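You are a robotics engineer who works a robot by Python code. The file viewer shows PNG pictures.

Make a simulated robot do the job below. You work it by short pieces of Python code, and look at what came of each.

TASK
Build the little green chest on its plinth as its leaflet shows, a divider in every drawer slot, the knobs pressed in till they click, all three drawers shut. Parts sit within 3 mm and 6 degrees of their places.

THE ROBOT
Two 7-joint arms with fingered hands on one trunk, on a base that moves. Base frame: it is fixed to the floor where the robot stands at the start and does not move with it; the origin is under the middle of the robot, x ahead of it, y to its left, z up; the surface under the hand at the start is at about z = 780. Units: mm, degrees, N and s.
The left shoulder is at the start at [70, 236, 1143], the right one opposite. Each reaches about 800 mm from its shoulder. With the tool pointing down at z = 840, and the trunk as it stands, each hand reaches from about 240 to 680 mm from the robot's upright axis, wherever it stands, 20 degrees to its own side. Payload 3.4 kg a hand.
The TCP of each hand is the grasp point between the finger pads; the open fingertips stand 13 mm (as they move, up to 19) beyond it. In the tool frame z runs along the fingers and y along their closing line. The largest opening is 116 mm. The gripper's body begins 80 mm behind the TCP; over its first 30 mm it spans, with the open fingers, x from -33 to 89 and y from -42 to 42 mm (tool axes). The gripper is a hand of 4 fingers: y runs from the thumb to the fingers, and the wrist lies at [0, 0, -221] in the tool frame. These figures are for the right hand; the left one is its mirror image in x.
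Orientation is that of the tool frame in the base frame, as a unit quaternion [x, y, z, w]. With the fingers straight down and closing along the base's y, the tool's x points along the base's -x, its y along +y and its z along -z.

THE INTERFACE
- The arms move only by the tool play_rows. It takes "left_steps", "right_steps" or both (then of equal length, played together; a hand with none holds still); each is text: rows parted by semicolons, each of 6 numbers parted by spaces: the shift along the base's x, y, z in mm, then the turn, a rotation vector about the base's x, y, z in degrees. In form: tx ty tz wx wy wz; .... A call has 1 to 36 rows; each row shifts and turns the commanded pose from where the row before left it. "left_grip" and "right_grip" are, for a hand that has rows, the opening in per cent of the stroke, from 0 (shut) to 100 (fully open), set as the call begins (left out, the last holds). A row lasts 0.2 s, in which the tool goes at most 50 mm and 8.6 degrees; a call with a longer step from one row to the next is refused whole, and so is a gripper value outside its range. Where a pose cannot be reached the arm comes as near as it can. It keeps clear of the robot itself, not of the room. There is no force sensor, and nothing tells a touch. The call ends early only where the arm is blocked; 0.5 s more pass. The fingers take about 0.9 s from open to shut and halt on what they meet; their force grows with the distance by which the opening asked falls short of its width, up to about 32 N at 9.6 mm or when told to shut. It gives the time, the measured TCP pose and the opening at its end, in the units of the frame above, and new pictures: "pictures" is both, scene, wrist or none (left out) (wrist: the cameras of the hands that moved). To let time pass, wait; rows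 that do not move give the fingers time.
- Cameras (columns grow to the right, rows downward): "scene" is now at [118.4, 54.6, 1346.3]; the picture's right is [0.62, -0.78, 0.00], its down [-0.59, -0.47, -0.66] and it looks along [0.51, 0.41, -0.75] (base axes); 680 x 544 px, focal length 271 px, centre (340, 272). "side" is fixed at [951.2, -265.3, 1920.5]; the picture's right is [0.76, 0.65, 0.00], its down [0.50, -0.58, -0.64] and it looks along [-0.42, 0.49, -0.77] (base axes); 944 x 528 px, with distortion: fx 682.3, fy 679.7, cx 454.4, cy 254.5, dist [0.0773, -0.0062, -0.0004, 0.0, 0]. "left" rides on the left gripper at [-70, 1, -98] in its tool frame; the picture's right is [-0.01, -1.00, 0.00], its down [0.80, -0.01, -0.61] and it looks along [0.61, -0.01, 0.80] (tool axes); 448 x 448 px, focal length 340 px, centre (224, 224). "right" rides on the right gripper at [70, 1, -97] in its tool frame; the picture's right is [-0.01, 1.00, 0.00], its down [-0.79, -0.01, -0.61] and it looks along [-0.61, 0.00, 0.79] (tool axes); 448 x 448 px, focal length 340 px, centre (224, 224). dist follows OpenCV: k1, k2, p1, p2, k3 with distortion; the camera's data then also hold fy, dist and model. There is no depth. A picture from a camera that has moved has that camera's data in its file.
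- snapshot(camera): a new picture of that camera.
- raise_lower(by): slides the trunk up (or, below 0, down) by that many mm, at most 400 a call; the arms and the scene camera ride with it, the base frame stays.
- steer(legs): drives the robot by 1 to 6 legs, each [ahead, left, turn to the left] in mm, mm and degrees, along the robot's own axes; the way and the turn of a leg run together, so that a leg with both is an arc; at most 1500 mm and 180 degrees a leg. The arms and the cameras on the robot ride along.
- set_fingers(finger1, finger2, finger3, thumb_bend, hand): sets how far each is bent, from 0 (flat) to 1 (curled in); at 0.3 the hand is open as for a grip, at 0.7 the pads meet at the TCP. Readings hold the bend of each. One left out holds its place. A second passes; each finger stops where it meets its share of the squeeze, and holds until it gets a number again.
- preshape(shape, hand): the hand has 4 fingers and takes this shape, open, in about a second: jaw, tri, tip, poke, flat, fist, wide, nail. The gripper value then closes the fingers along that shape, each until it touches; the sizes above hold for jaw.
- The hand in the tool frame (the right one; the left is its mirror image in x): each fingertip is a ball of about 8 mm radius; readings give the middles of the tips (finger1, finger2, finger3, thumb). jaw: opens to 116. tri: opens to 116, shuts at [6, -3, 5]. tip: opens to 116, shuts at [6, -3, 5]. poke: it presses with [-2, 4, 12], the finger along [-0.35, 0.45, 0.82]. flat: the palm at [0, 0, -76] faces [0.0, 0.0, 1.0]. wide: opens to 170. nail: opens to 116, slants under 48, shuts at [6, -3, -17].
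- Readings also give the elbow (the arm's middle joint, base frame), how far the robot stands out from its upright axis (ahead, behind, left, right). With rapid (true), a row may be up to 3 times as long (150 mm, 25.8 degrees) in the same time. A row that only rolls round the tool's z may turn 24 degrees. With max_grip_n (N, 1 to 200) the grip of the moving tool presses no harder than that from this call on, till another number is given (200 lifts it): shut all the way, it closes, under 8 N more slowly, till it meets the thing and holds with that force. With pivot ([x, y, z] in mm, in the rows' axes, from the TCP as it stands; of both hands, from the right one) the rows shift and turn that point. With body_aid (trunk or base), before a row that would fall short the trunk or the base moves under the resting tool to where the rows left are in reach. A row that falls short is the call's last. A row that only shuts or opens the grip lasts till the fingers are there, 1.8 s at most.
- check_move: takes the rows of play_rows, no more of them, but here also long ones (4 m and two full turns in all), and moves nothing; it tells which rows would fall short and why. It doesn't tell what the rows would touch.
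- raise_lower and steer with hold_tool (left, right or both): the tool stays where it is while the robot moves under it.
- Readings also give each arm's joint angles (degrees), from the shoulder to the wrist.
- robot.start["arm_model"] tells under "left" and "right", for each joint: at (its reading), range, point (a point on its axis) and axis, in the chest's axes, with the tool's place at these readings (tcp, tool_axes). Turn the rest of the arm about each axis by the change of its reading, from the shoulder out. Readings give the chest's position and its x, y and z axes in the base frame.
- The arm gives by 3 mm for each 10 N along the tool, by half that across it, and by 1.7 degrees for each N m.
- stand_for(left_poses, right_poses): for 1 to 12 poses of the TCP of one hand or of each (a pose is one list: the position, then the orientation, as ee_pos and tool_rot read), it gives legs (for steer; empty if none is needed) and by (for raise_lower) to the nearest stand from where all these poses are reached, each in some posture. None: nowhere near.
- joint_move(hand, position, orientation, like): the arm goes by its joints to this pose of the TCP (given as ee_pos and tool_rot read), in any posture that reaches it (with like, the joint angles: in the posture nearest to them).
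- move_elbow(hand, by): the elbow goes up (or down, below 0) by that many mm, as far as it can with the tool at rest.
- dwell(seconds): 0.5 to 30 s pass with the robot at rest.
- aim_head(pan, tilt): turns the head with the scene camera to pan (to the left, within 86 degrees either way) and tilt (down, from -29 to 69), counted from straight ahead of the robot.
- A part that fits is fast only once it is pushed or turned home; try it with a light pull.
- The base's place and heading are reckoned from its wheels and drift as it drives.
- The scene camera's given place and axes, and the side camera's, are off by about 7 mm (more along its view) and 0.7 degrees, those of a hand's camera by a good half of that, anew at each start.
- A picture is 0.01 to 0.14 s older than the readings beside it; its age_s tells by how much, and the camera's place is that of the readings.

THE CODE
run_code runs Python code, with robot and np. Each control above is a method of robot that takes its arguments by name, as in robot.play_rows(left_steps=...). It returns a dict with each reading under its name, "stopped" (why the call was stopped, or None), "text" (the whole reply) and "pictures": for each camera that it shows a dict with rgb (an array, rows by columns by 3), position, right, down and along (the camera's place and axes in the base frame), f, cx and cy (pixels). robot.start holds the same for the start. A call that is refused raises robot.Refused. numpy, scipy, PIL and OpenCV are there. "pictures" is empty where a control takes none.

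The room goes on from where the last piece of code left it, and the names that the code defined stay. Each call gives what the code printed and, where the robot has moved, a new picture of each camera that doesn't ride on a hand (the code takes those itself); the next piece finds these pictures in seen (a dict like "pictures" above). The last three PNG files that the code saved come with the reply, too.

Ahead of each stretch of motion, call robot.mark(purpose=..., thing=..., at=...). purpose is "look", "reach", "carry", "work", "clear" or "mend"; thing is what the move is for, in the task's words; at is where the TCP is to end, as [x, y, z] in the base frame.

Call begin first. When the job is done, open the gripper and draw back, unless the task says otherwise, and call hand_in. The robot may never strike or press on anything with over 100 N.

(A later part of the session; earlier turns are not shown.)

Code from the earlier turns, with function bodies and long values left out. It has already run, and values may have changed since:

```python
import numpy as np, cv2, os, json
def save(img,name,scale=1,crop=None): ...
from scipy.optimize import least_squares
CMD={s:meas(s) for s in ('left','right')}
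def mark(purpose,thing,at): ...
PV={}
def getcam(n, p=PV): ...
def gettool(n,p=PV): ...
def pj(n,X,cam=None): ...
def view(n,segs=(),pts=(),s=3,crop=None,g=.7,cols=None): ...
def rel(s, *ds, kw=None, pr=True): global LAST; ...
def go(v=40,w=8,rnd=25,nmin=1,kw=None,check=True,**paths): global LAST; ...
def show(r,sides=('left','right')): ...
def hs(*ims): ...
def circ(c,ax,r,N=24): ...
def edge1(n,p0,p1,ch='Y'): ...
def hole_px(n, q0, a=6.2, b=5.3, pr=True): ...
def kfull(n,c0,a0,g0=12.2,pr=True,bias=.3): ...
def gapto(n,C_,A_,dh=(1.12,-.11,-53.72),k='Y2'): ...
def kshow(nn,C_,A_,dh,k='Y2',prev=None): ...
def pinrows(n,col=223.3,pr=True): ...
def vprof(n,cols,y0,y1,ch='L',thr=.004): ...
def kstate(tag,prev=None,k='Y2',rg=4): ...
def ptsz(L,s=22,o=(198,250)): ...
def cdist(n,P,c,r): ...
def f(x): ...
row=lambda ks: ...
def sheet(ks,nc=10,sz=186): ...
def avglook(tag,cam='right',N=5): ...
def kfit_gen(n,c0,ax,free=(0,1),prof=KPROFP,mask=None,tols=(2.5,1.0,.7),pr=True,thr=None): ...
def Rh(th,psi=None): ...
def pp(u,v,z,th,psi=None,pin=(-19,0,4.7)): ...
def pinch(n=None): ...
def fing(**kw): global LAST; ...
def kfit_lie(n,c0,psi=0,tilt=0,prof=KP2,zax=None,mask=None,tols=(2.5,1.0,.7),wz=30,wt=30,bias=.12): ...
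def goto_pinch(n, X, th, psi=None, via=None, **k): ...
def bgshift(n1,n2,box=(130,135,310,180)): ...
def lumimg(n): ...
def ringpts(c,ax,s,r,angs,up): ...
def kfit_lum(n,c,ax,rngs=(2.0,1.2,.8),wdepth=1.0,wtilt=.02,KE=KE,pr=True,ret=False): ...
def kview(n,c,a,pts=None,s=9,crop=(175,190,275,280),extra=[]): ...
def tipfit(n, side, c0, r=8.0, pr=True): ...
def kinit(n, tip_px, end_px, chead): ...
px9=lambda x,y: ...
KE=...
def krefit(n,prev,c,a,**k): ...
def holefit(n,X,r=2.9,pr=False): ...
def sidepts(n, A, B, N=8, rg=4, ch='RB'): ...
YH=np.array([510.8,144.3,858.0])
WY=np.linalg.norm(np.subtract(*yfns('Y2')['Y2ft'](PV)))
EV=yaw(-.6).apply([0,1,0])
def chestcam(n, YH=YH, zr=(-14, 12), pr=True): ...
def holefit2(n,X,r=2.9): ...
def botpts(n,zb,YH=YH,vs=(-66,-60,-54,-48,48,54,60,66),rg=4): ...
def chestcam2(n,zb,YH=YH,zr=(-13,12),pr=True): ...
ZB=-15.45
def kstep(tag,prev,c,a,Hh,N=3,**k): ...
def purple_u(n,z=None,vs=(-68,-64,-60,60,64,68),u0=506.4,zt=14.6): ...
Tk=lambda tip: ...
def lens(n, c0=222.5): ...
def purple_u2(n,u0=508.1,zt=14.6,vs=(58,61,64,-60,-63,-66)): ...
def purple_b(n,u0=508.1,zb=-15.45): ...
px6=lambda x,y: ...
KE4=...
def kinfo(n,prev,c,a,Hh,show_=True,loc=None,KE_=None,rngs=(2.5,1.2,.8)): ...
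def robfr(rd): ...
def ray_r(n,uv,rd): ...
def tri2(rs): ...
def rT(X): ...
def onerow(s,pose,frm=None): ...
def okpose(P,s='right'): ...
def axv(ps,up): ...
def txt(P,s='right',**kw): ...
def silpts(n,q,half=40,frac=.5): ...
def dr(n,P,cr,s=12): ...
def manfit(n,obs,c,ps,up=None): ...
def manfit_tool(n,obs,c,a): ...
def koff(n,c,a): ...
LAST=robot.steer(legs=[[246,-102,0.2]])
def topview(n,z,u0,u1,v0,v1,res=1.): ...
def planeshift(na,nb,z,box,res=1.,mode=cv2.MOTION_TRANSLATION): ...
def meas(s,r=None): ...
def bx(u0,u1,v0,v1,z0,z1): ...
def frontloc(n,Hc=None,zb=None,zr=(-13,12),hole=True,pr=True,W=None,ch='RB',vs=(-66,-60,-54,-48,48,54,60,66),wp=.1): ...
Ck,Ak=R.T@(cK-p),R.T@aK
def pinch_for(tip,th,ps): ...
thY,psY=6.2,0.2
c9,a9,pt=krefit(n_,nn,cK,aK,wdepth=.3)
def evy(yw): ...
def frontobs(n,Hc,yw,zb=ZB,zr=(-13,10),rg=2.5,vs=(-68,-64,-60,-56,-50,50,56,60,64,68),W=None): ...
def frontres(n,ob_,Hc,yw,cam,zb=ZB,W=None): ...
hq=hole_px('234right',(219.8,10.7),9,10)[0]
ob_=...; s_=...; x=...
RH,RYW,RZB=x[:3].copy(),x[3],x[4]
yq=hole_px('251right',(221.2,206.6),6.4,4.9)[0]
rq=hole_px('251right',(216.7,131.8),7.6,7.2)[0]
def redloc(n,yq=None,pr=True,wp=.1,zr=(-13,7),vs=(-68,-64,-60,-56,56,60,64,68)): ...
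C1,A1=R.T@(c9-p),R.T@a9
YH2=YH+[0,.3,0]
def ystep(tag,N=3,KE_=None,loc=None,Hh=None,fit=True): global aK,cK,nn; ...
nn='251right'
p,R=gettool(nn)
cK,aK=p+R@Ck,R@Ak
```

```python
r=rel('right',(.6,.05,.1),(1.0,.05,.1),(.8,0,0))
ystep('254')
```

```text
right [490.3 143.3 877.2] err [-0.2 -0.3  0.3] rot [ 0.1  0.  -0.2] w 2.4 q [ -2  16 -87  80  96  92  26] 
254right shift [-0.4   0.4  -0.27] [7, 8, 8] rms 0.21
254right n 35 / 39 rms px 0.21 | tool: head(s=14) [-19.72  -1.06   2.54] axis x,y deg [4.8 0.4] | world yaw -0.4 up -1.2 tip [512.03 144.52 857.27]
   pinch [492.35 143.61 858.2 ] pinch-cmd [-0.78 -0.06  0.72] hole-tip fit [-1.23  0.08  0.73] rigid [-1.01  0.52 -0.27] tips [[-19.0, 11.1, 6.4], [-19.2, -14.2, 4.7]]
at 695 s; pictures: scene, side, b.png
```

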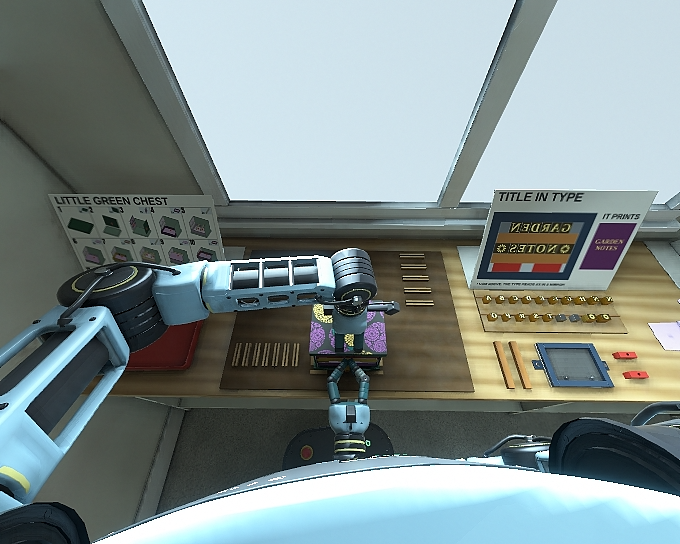

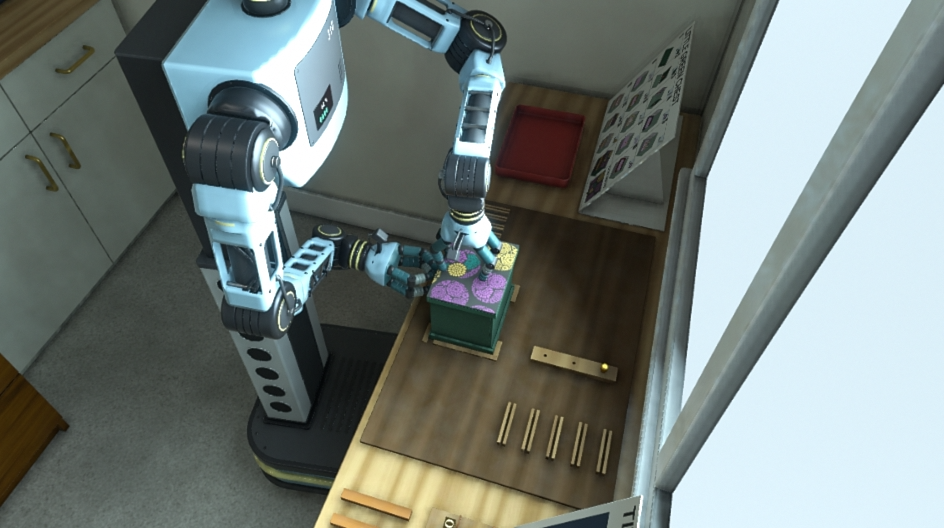

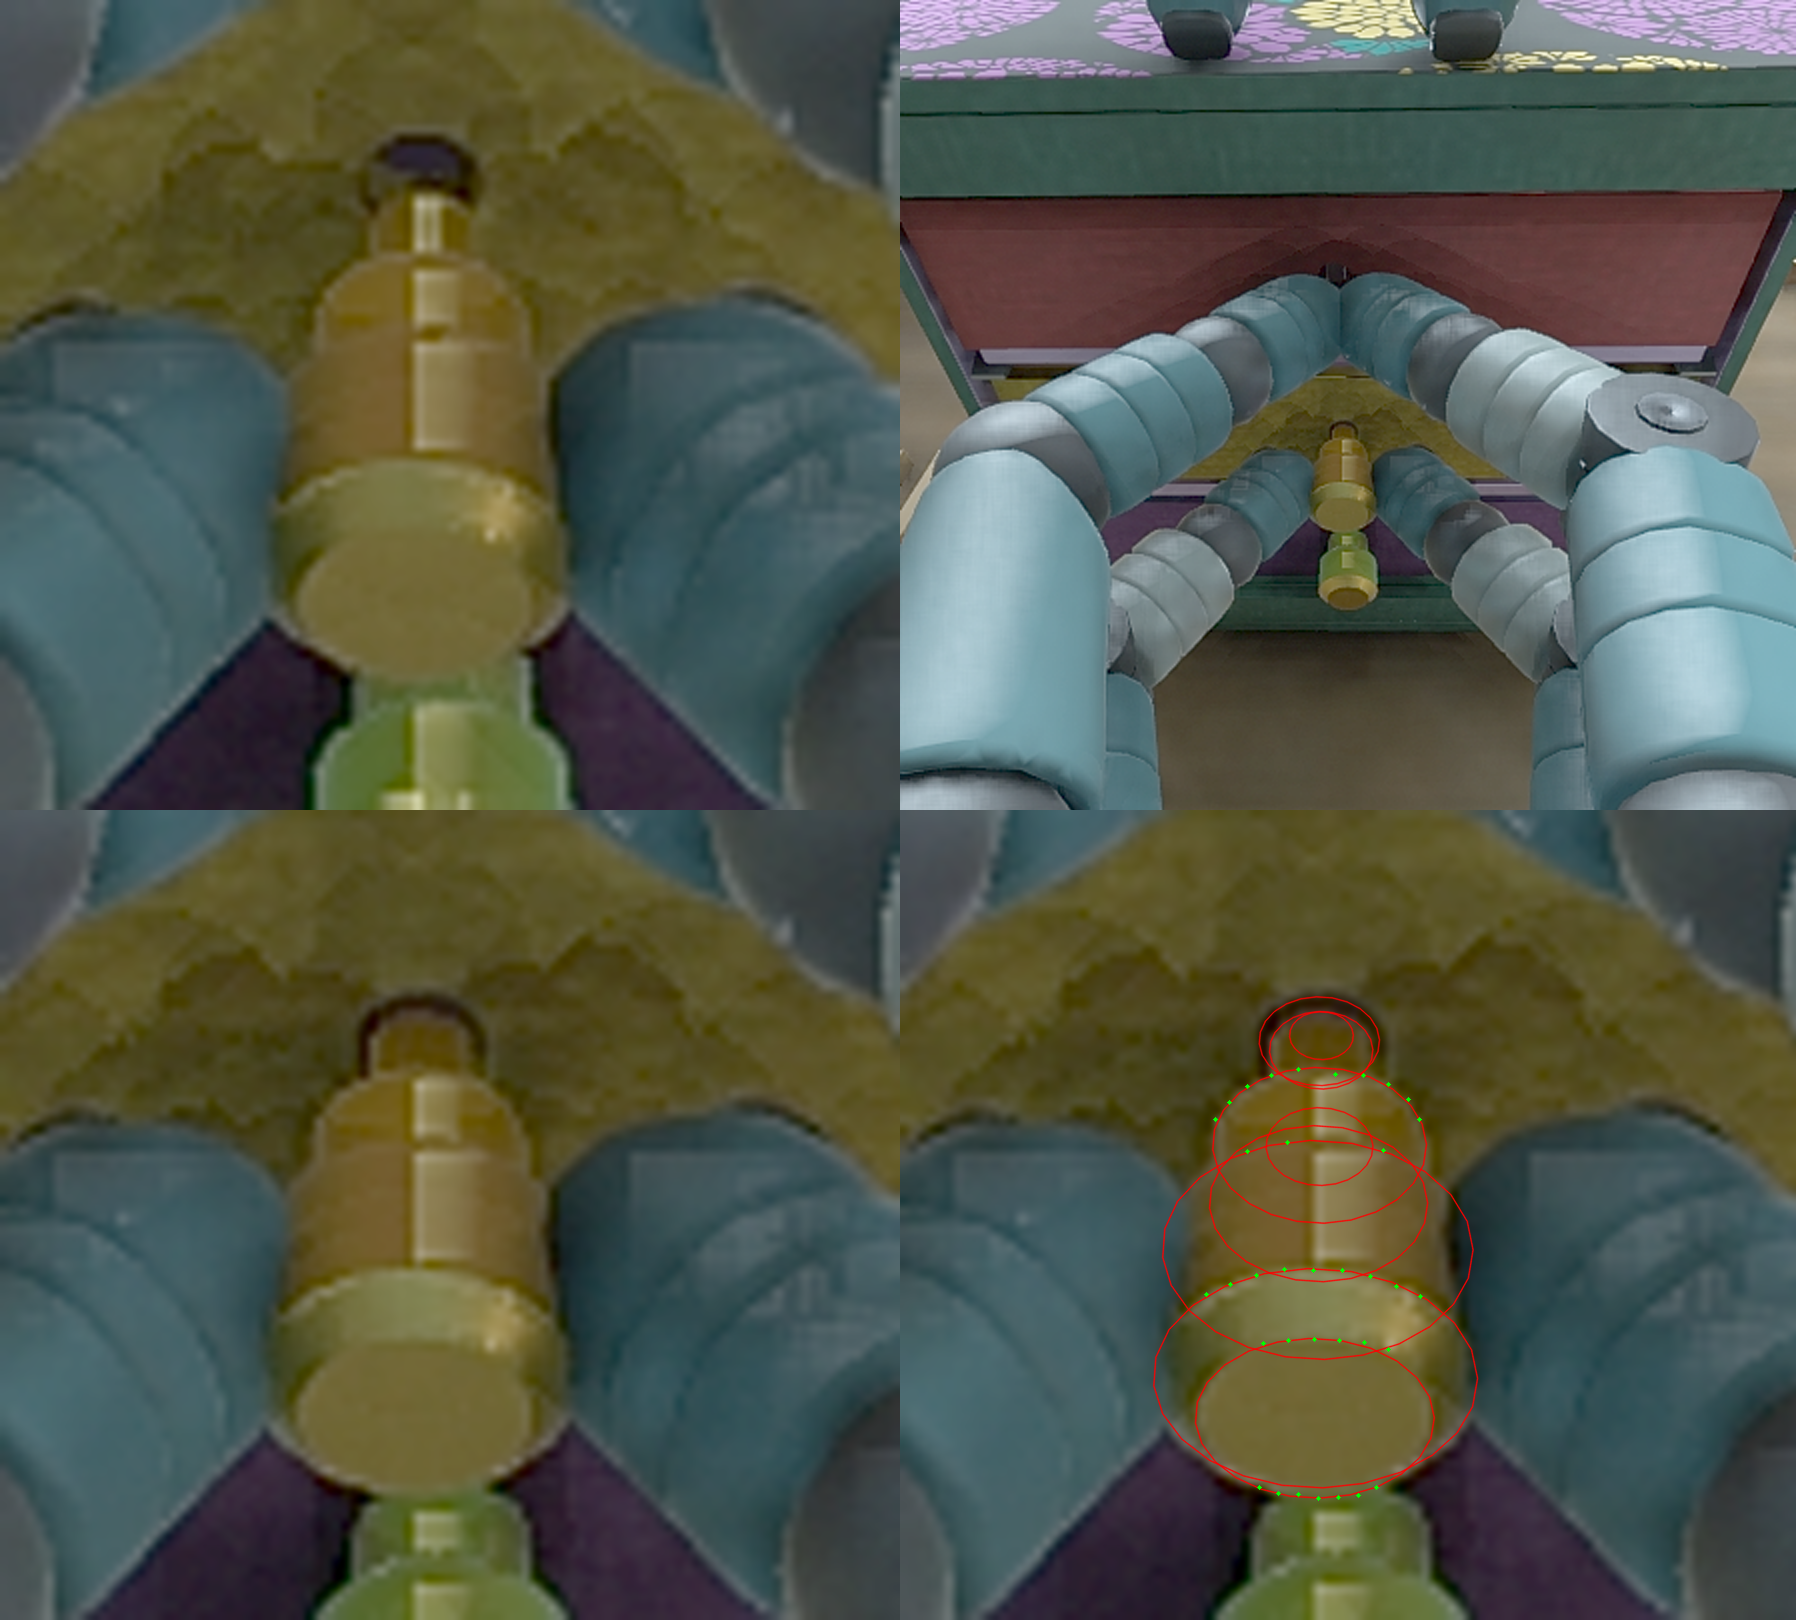

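```python
mark('work','press the knob into the yellow drawer',CMD['right'][0]+[14,0,-1])
r=rel('right',(0,0,0),(.5,0,-.2),(1,0,-.3),(1,0,-.2),(1,0,-.1),kw=dict(right_grip=0,max_grip_n=14))
ystep('255')
```

```text
right [492.1 143.2 877.1] err [-2.  -0.5  1. ] rot [ 0.1 -0.1 -0.1] w 2.0 q [ -1  16 -88  80  97  93  26] 
255right shift [-0.48  0.59  0.02] [7, 8, 8] rms 0.15
255right n 34 / 39 rms px 0.16 | tool: head(s=14) [-20.13  -1.09   2.45] axis x,y deg [6.2 1.7] | world yaw -1.7 up 0.1 tip [513.71 144.74 857.  ]
   pinch [494.17 144.3  857.86] pinch-cmd [-2.46  0.63  1.18] hole-tip fit [-2.91 -0.14  1.  ] rigid [-2.83 -0.17  0.15] tips [[-19.3, 11.3, 5.3], [-18.7, -13.6, 5.7]]
at 696 s; pictures: scene, side, b.png
```

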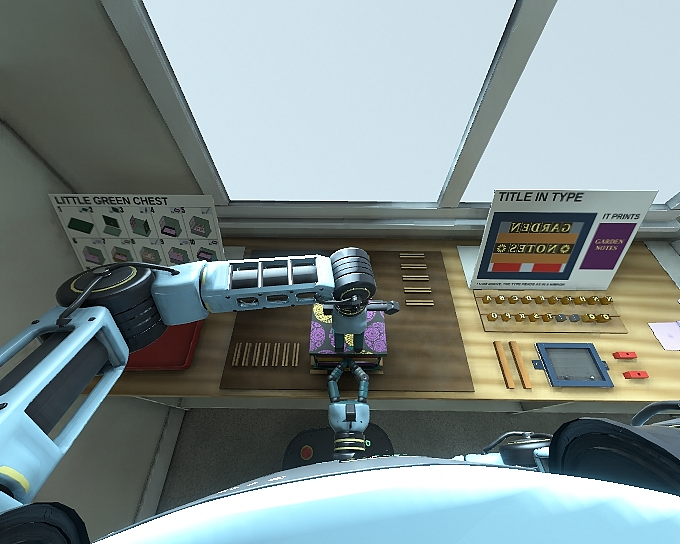

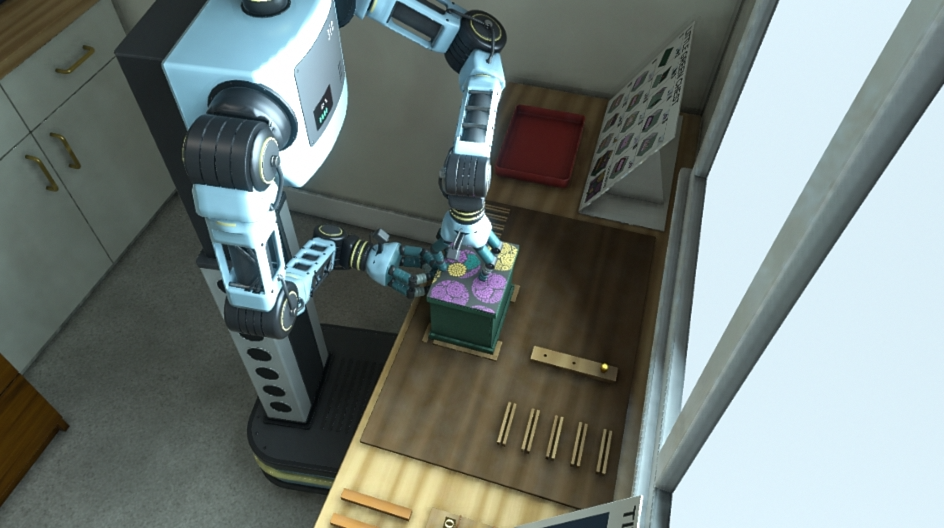

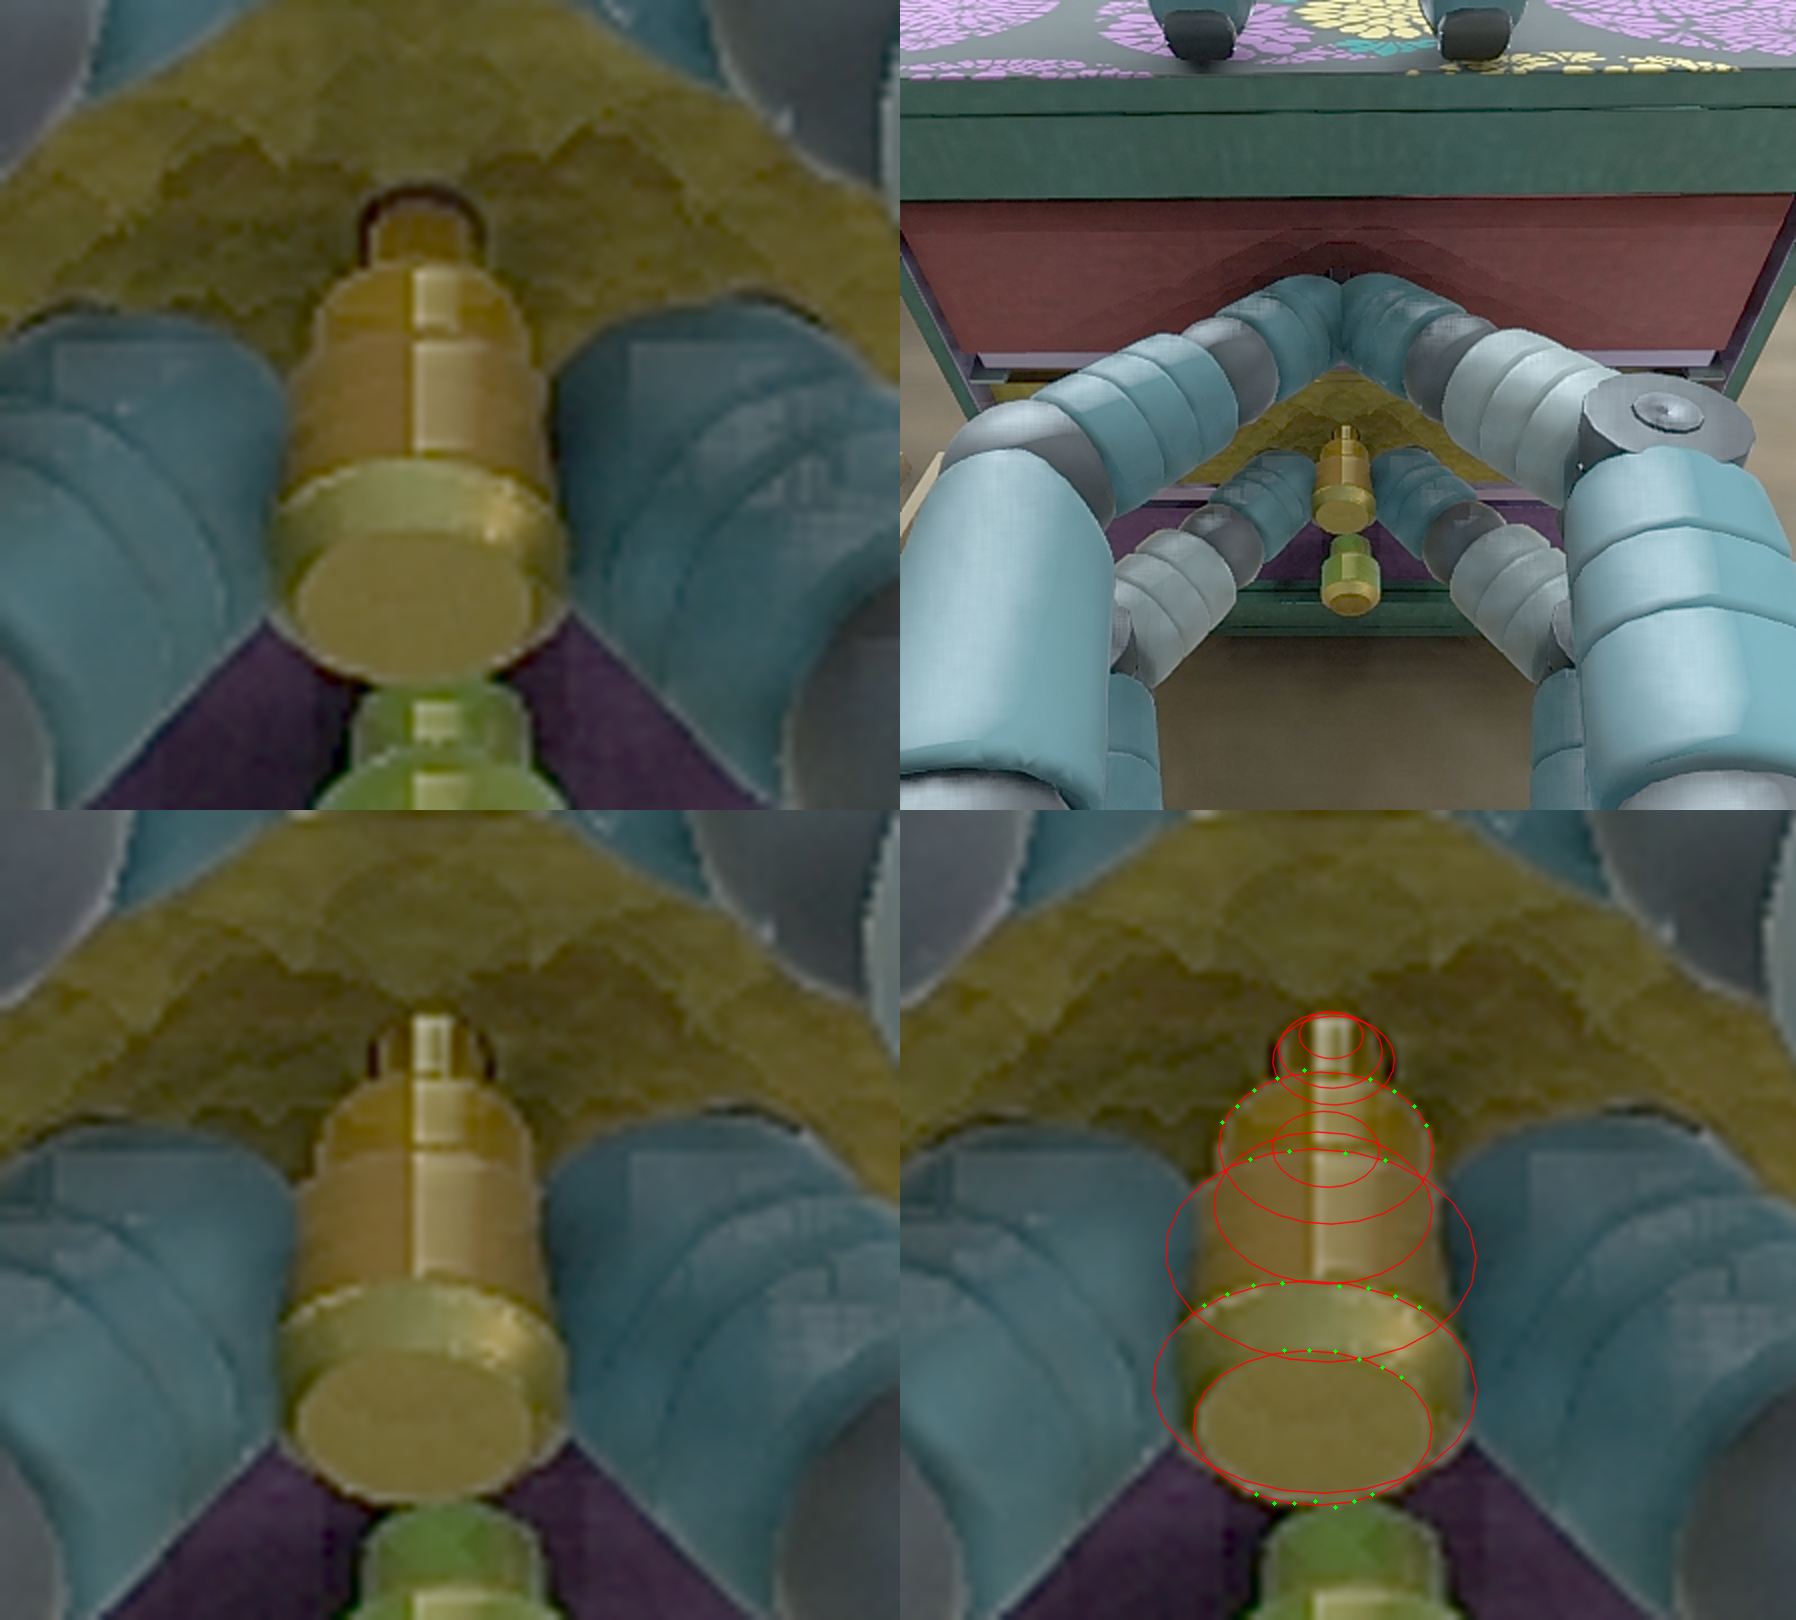

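```python
p,R=CMD['right'];cp=p+R.apply([-19,0,4.7])
tgt=pp(*(cp+[5.5,-.5,.5]),1.8,psY-.4)
go(right=[tgt],v=1.3,w=1.1,kw=dict(right_grip=0,max_grip_n=32))
ystep('256')
```

```text
right [492.8 144.2 876.8] err [-5.2  1.   0.5] rot [0.1 0.1 0.2] w 2.3 q [ -1  13 -89  75  94  95  29] 
256right shift [-0.1   0.18 -0.64] [7, 8, 8] rms 0.19
256right n 33 / 39 rms px 0.16 | tool: head(s=14) [-19.71  -0.6    1.35] axis x,y deg [5.5 0.1] | world yaw -0.3 up 3.5 tip [514.6  144.6  857.67]
   pinch [496.12 144.1  856.93] pinch-cmd [-6.01  0.93 -0.25] hole-tip fit [-3.8   0.    0.33] rigid [-4.73  0.09 -0.33] tips [[-18.7, 9.9, 4.7], [-17.8, -12.1, 5.7]]
at 698 s; pictures: scene, side, b.png
```

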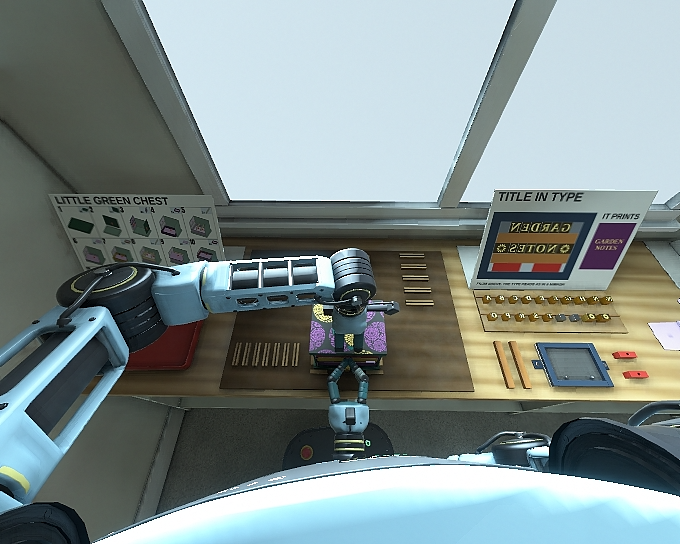

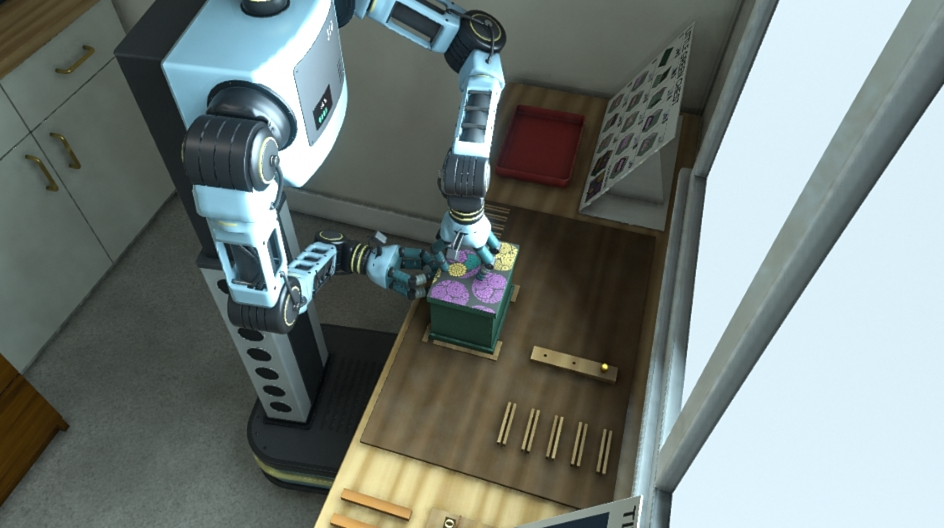

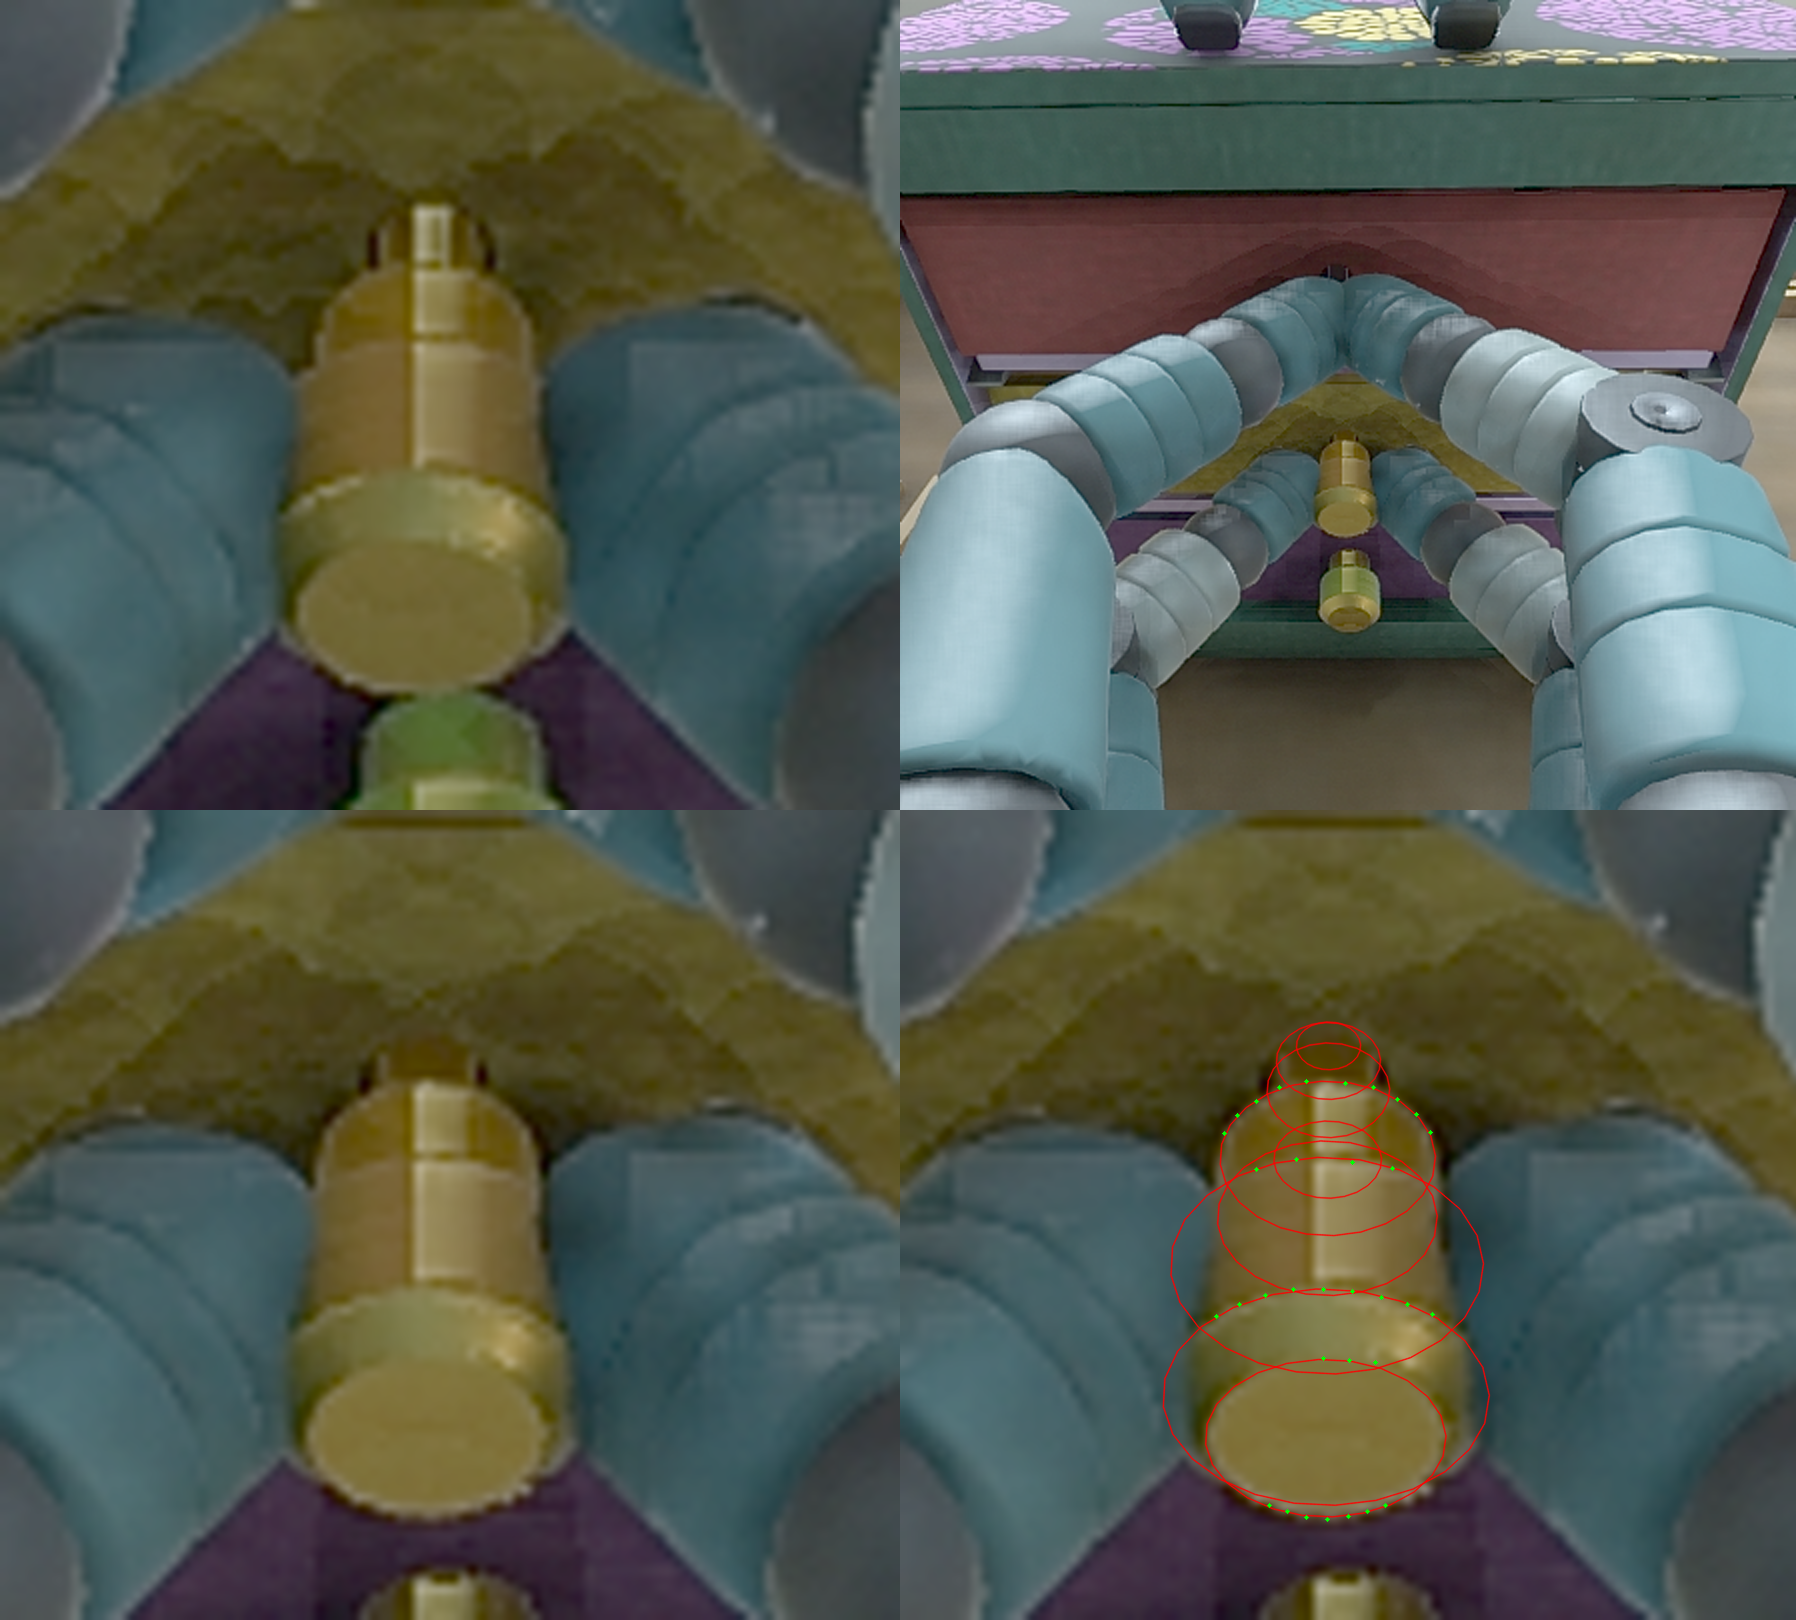

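```python
r=rel('right',(.3,0,.4),(.8,0,.5),(1.2,0,.2),(1.2,0,0))
ystep('257');show(LAST)
```

```text
right [492.8 143.4 877.4] err [-8.7  0.2 -0. ] rot [-0.   0.4  0. ] w 2.3 q [ -1  14 -88  76  94  94  28] 
257right shift [ 0.28  0.91 -0.2 ] [7, 8, 8] rms 0.17
257right n 36 / 39 rms px 0.24 | tool: head(s=14) [-19.11  -0.6    0.57] axis x,y deg [2.3 0. ] | world yaw -0.1 up 0.2 tip [515.21 144.6  858.2 ]
   pinch [497.45 144.04 858.08] pinch-cmd [-8.18  0.87 -0.2 ] hole-tip fit [-4.41 -0.   -0.2 ] rigid [-6.06  0.11 -1.44] tips [[-18.7, 9.9, 4.7], [-17.8, -12.1, 5.7]]
left [551.9 145.  944.4] err [-3.1 -0.   6.9] rot [-0.2  0.1 -0.1] w 52.1 q [  64    8  -94   94 -116   84 -100] 
right [492.8 143.4 877.4] err [-8.7  0.2 -0. ] rot [-0.   0.4  0. ] w 2.3 q [ -1  14 -88  76  94  94  28]
at 699 s; pictures: scene, side, b.png
```

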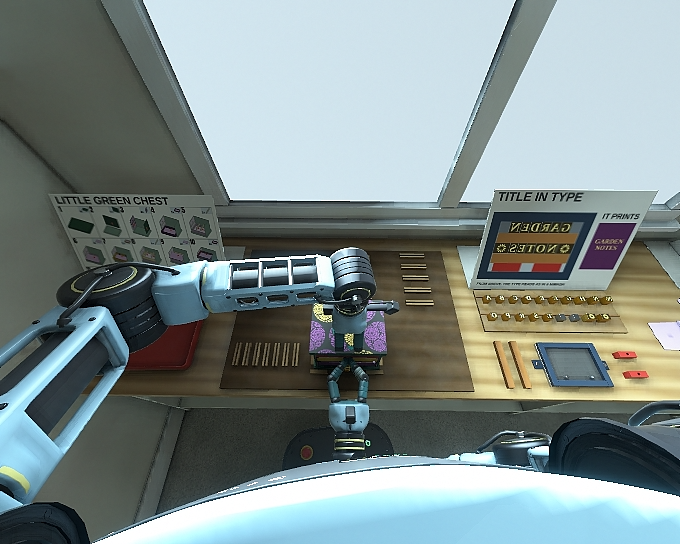

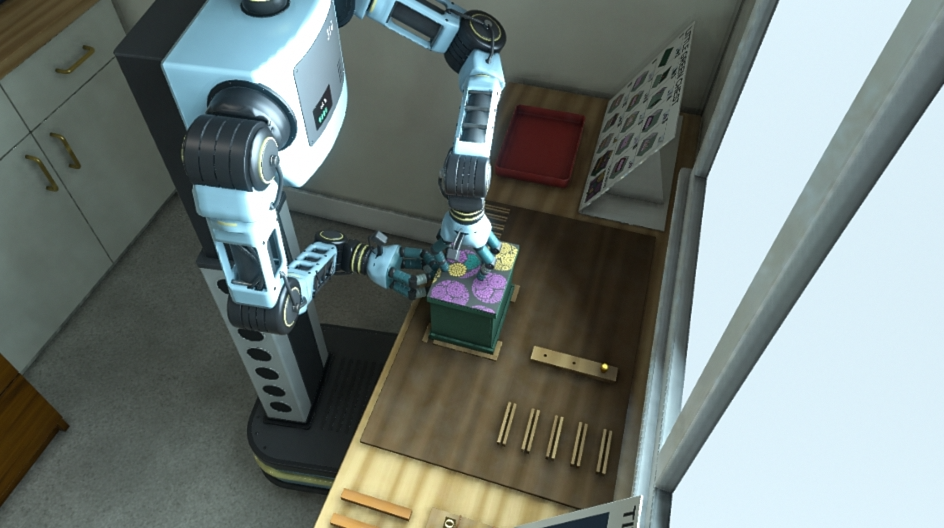

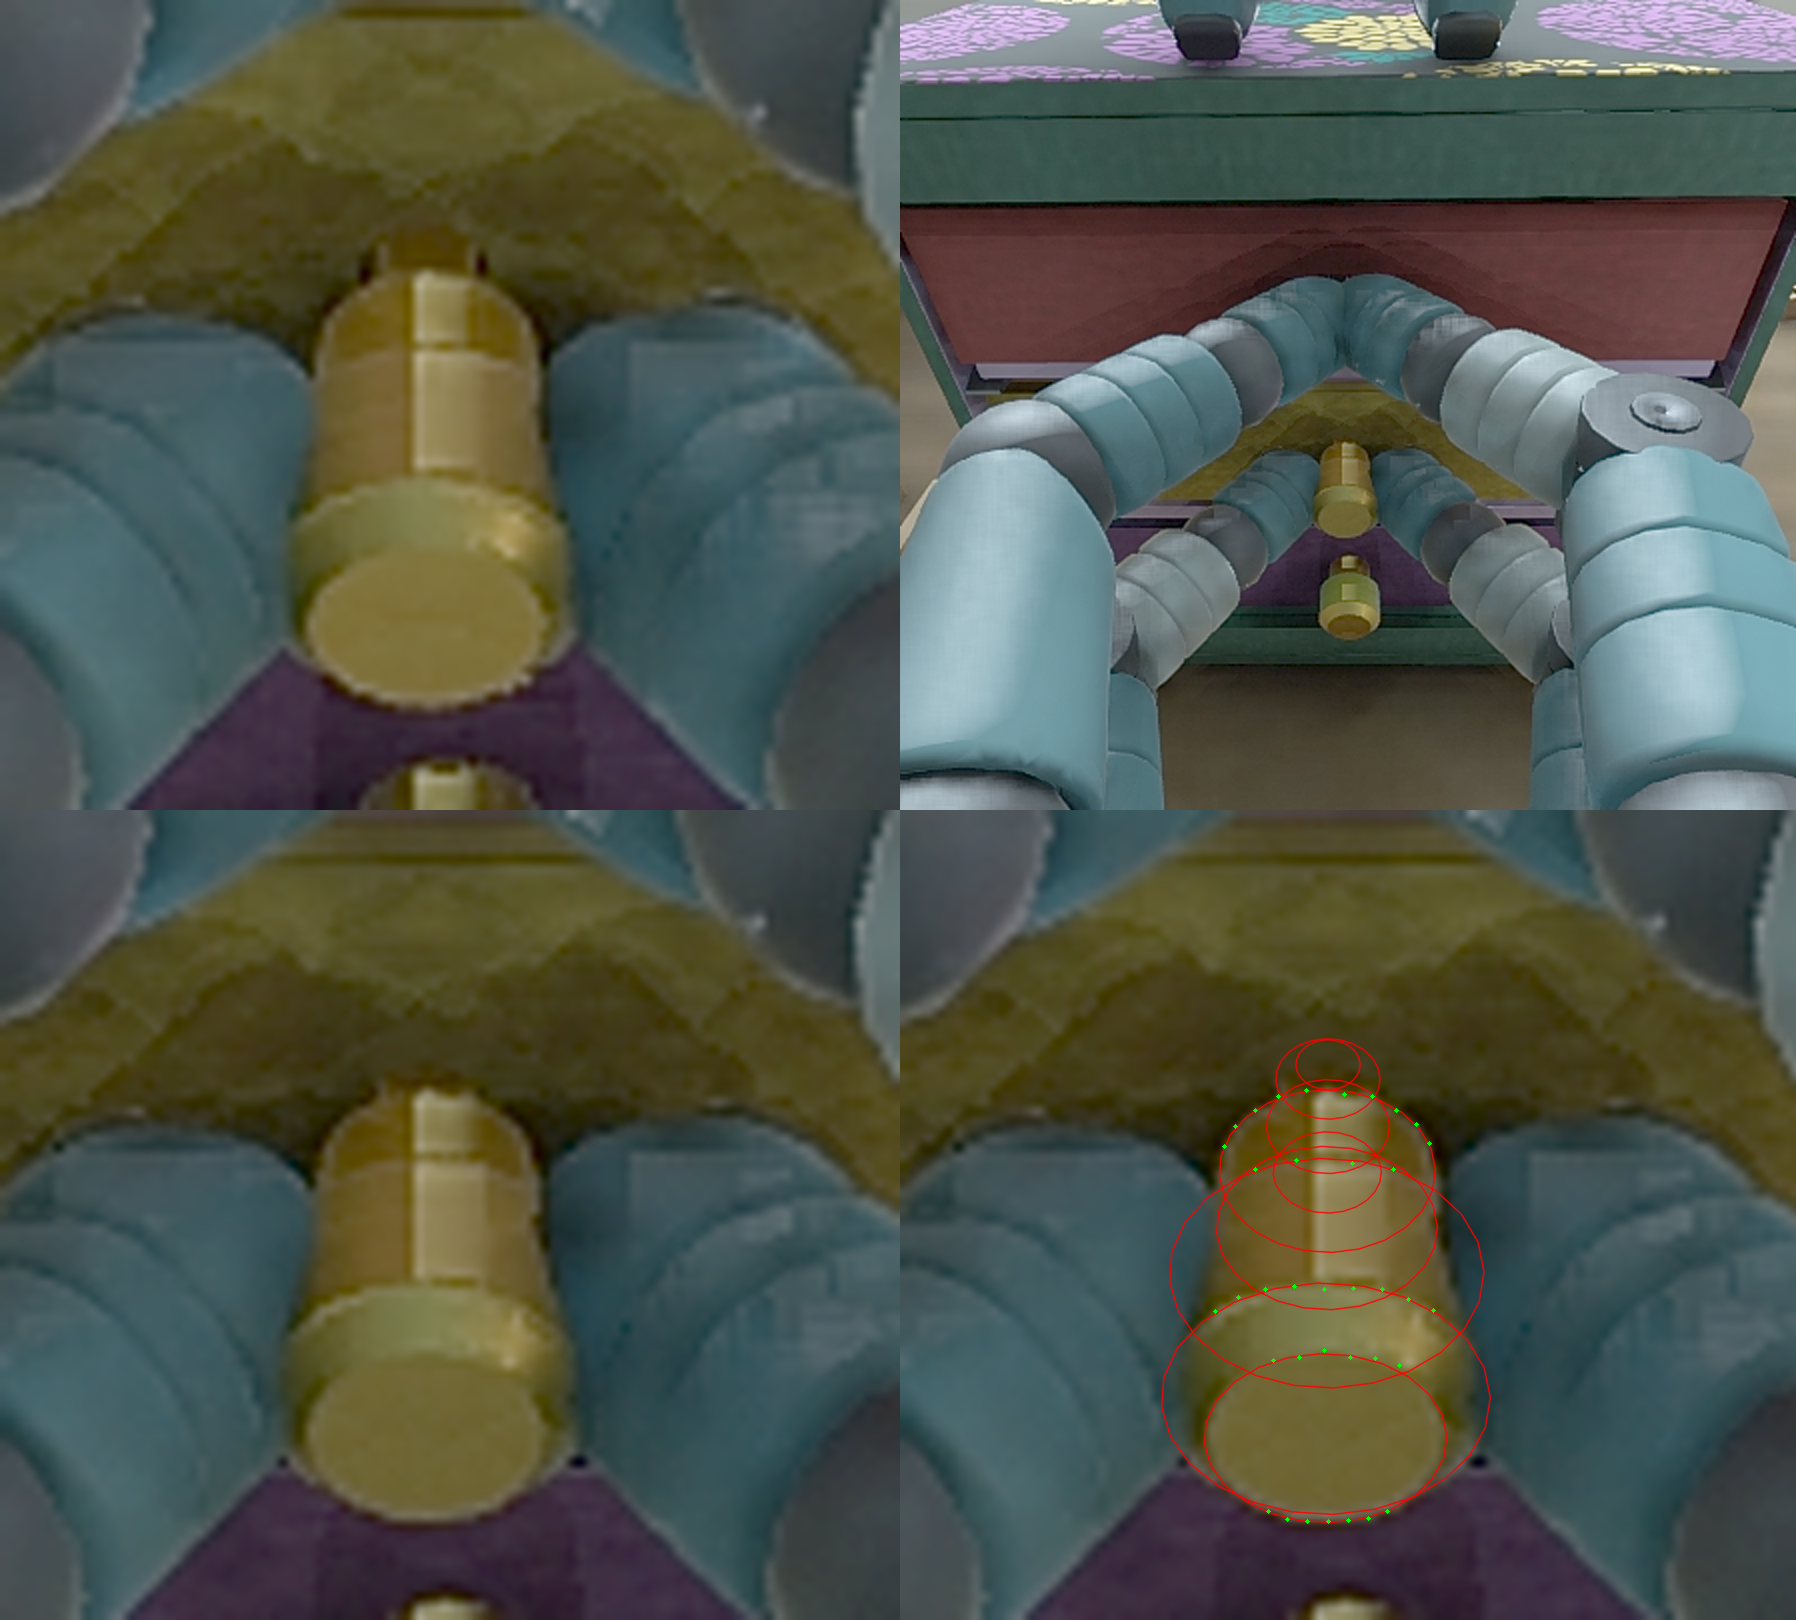

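```python
r=rel('right',(.6,0,-.1),(1,0,-.1),(.9,0,0))
ystep('258');show(LAST)
```

```text
right [496.9 143.8 877.7] err [-7.1  0.6  0.5] rot [-0.   0.4  0. ] w 2.3 q [ -1  14 -88  75  94  94  28] 
258right shift [-1.49  0.56 -0.18] [6, 8, 8] rms 0.35
258right n 33 / 39 rms px 0.15 | tool: head(s=14) [-19.64  -0.59   1.15] axis x,y deg [3.6 0.2] | world yaw -0.3 up 1.6 tip [517.4  144.47 858.2 ]
   pinch [499.08 143.98 858.11] pinch-cmd [-9.04  0.8   0.03] hole-tip fit [-6.6   0.13 -0.2 ] rigid [-7.69  0.17 -1.48] tips [[-18.7, 9.9, 4.7], [-17.8, -12.1, 5.7]]
left [551.8 145.  944.4] err [-3.2  0.   6.9] rot [-0.2  0.1 -0.1] w 52.0 q [  64    8  -94   94 -116   84 -100] 
right [496.9 143.8 877.7] err [-7.1  0.6  0.5] rot [-0.   0.4  0. ] w 2.3 q [ -1  14 -88  75  94  94  28]
at 700 s; pictures: scene, side, b.png
```

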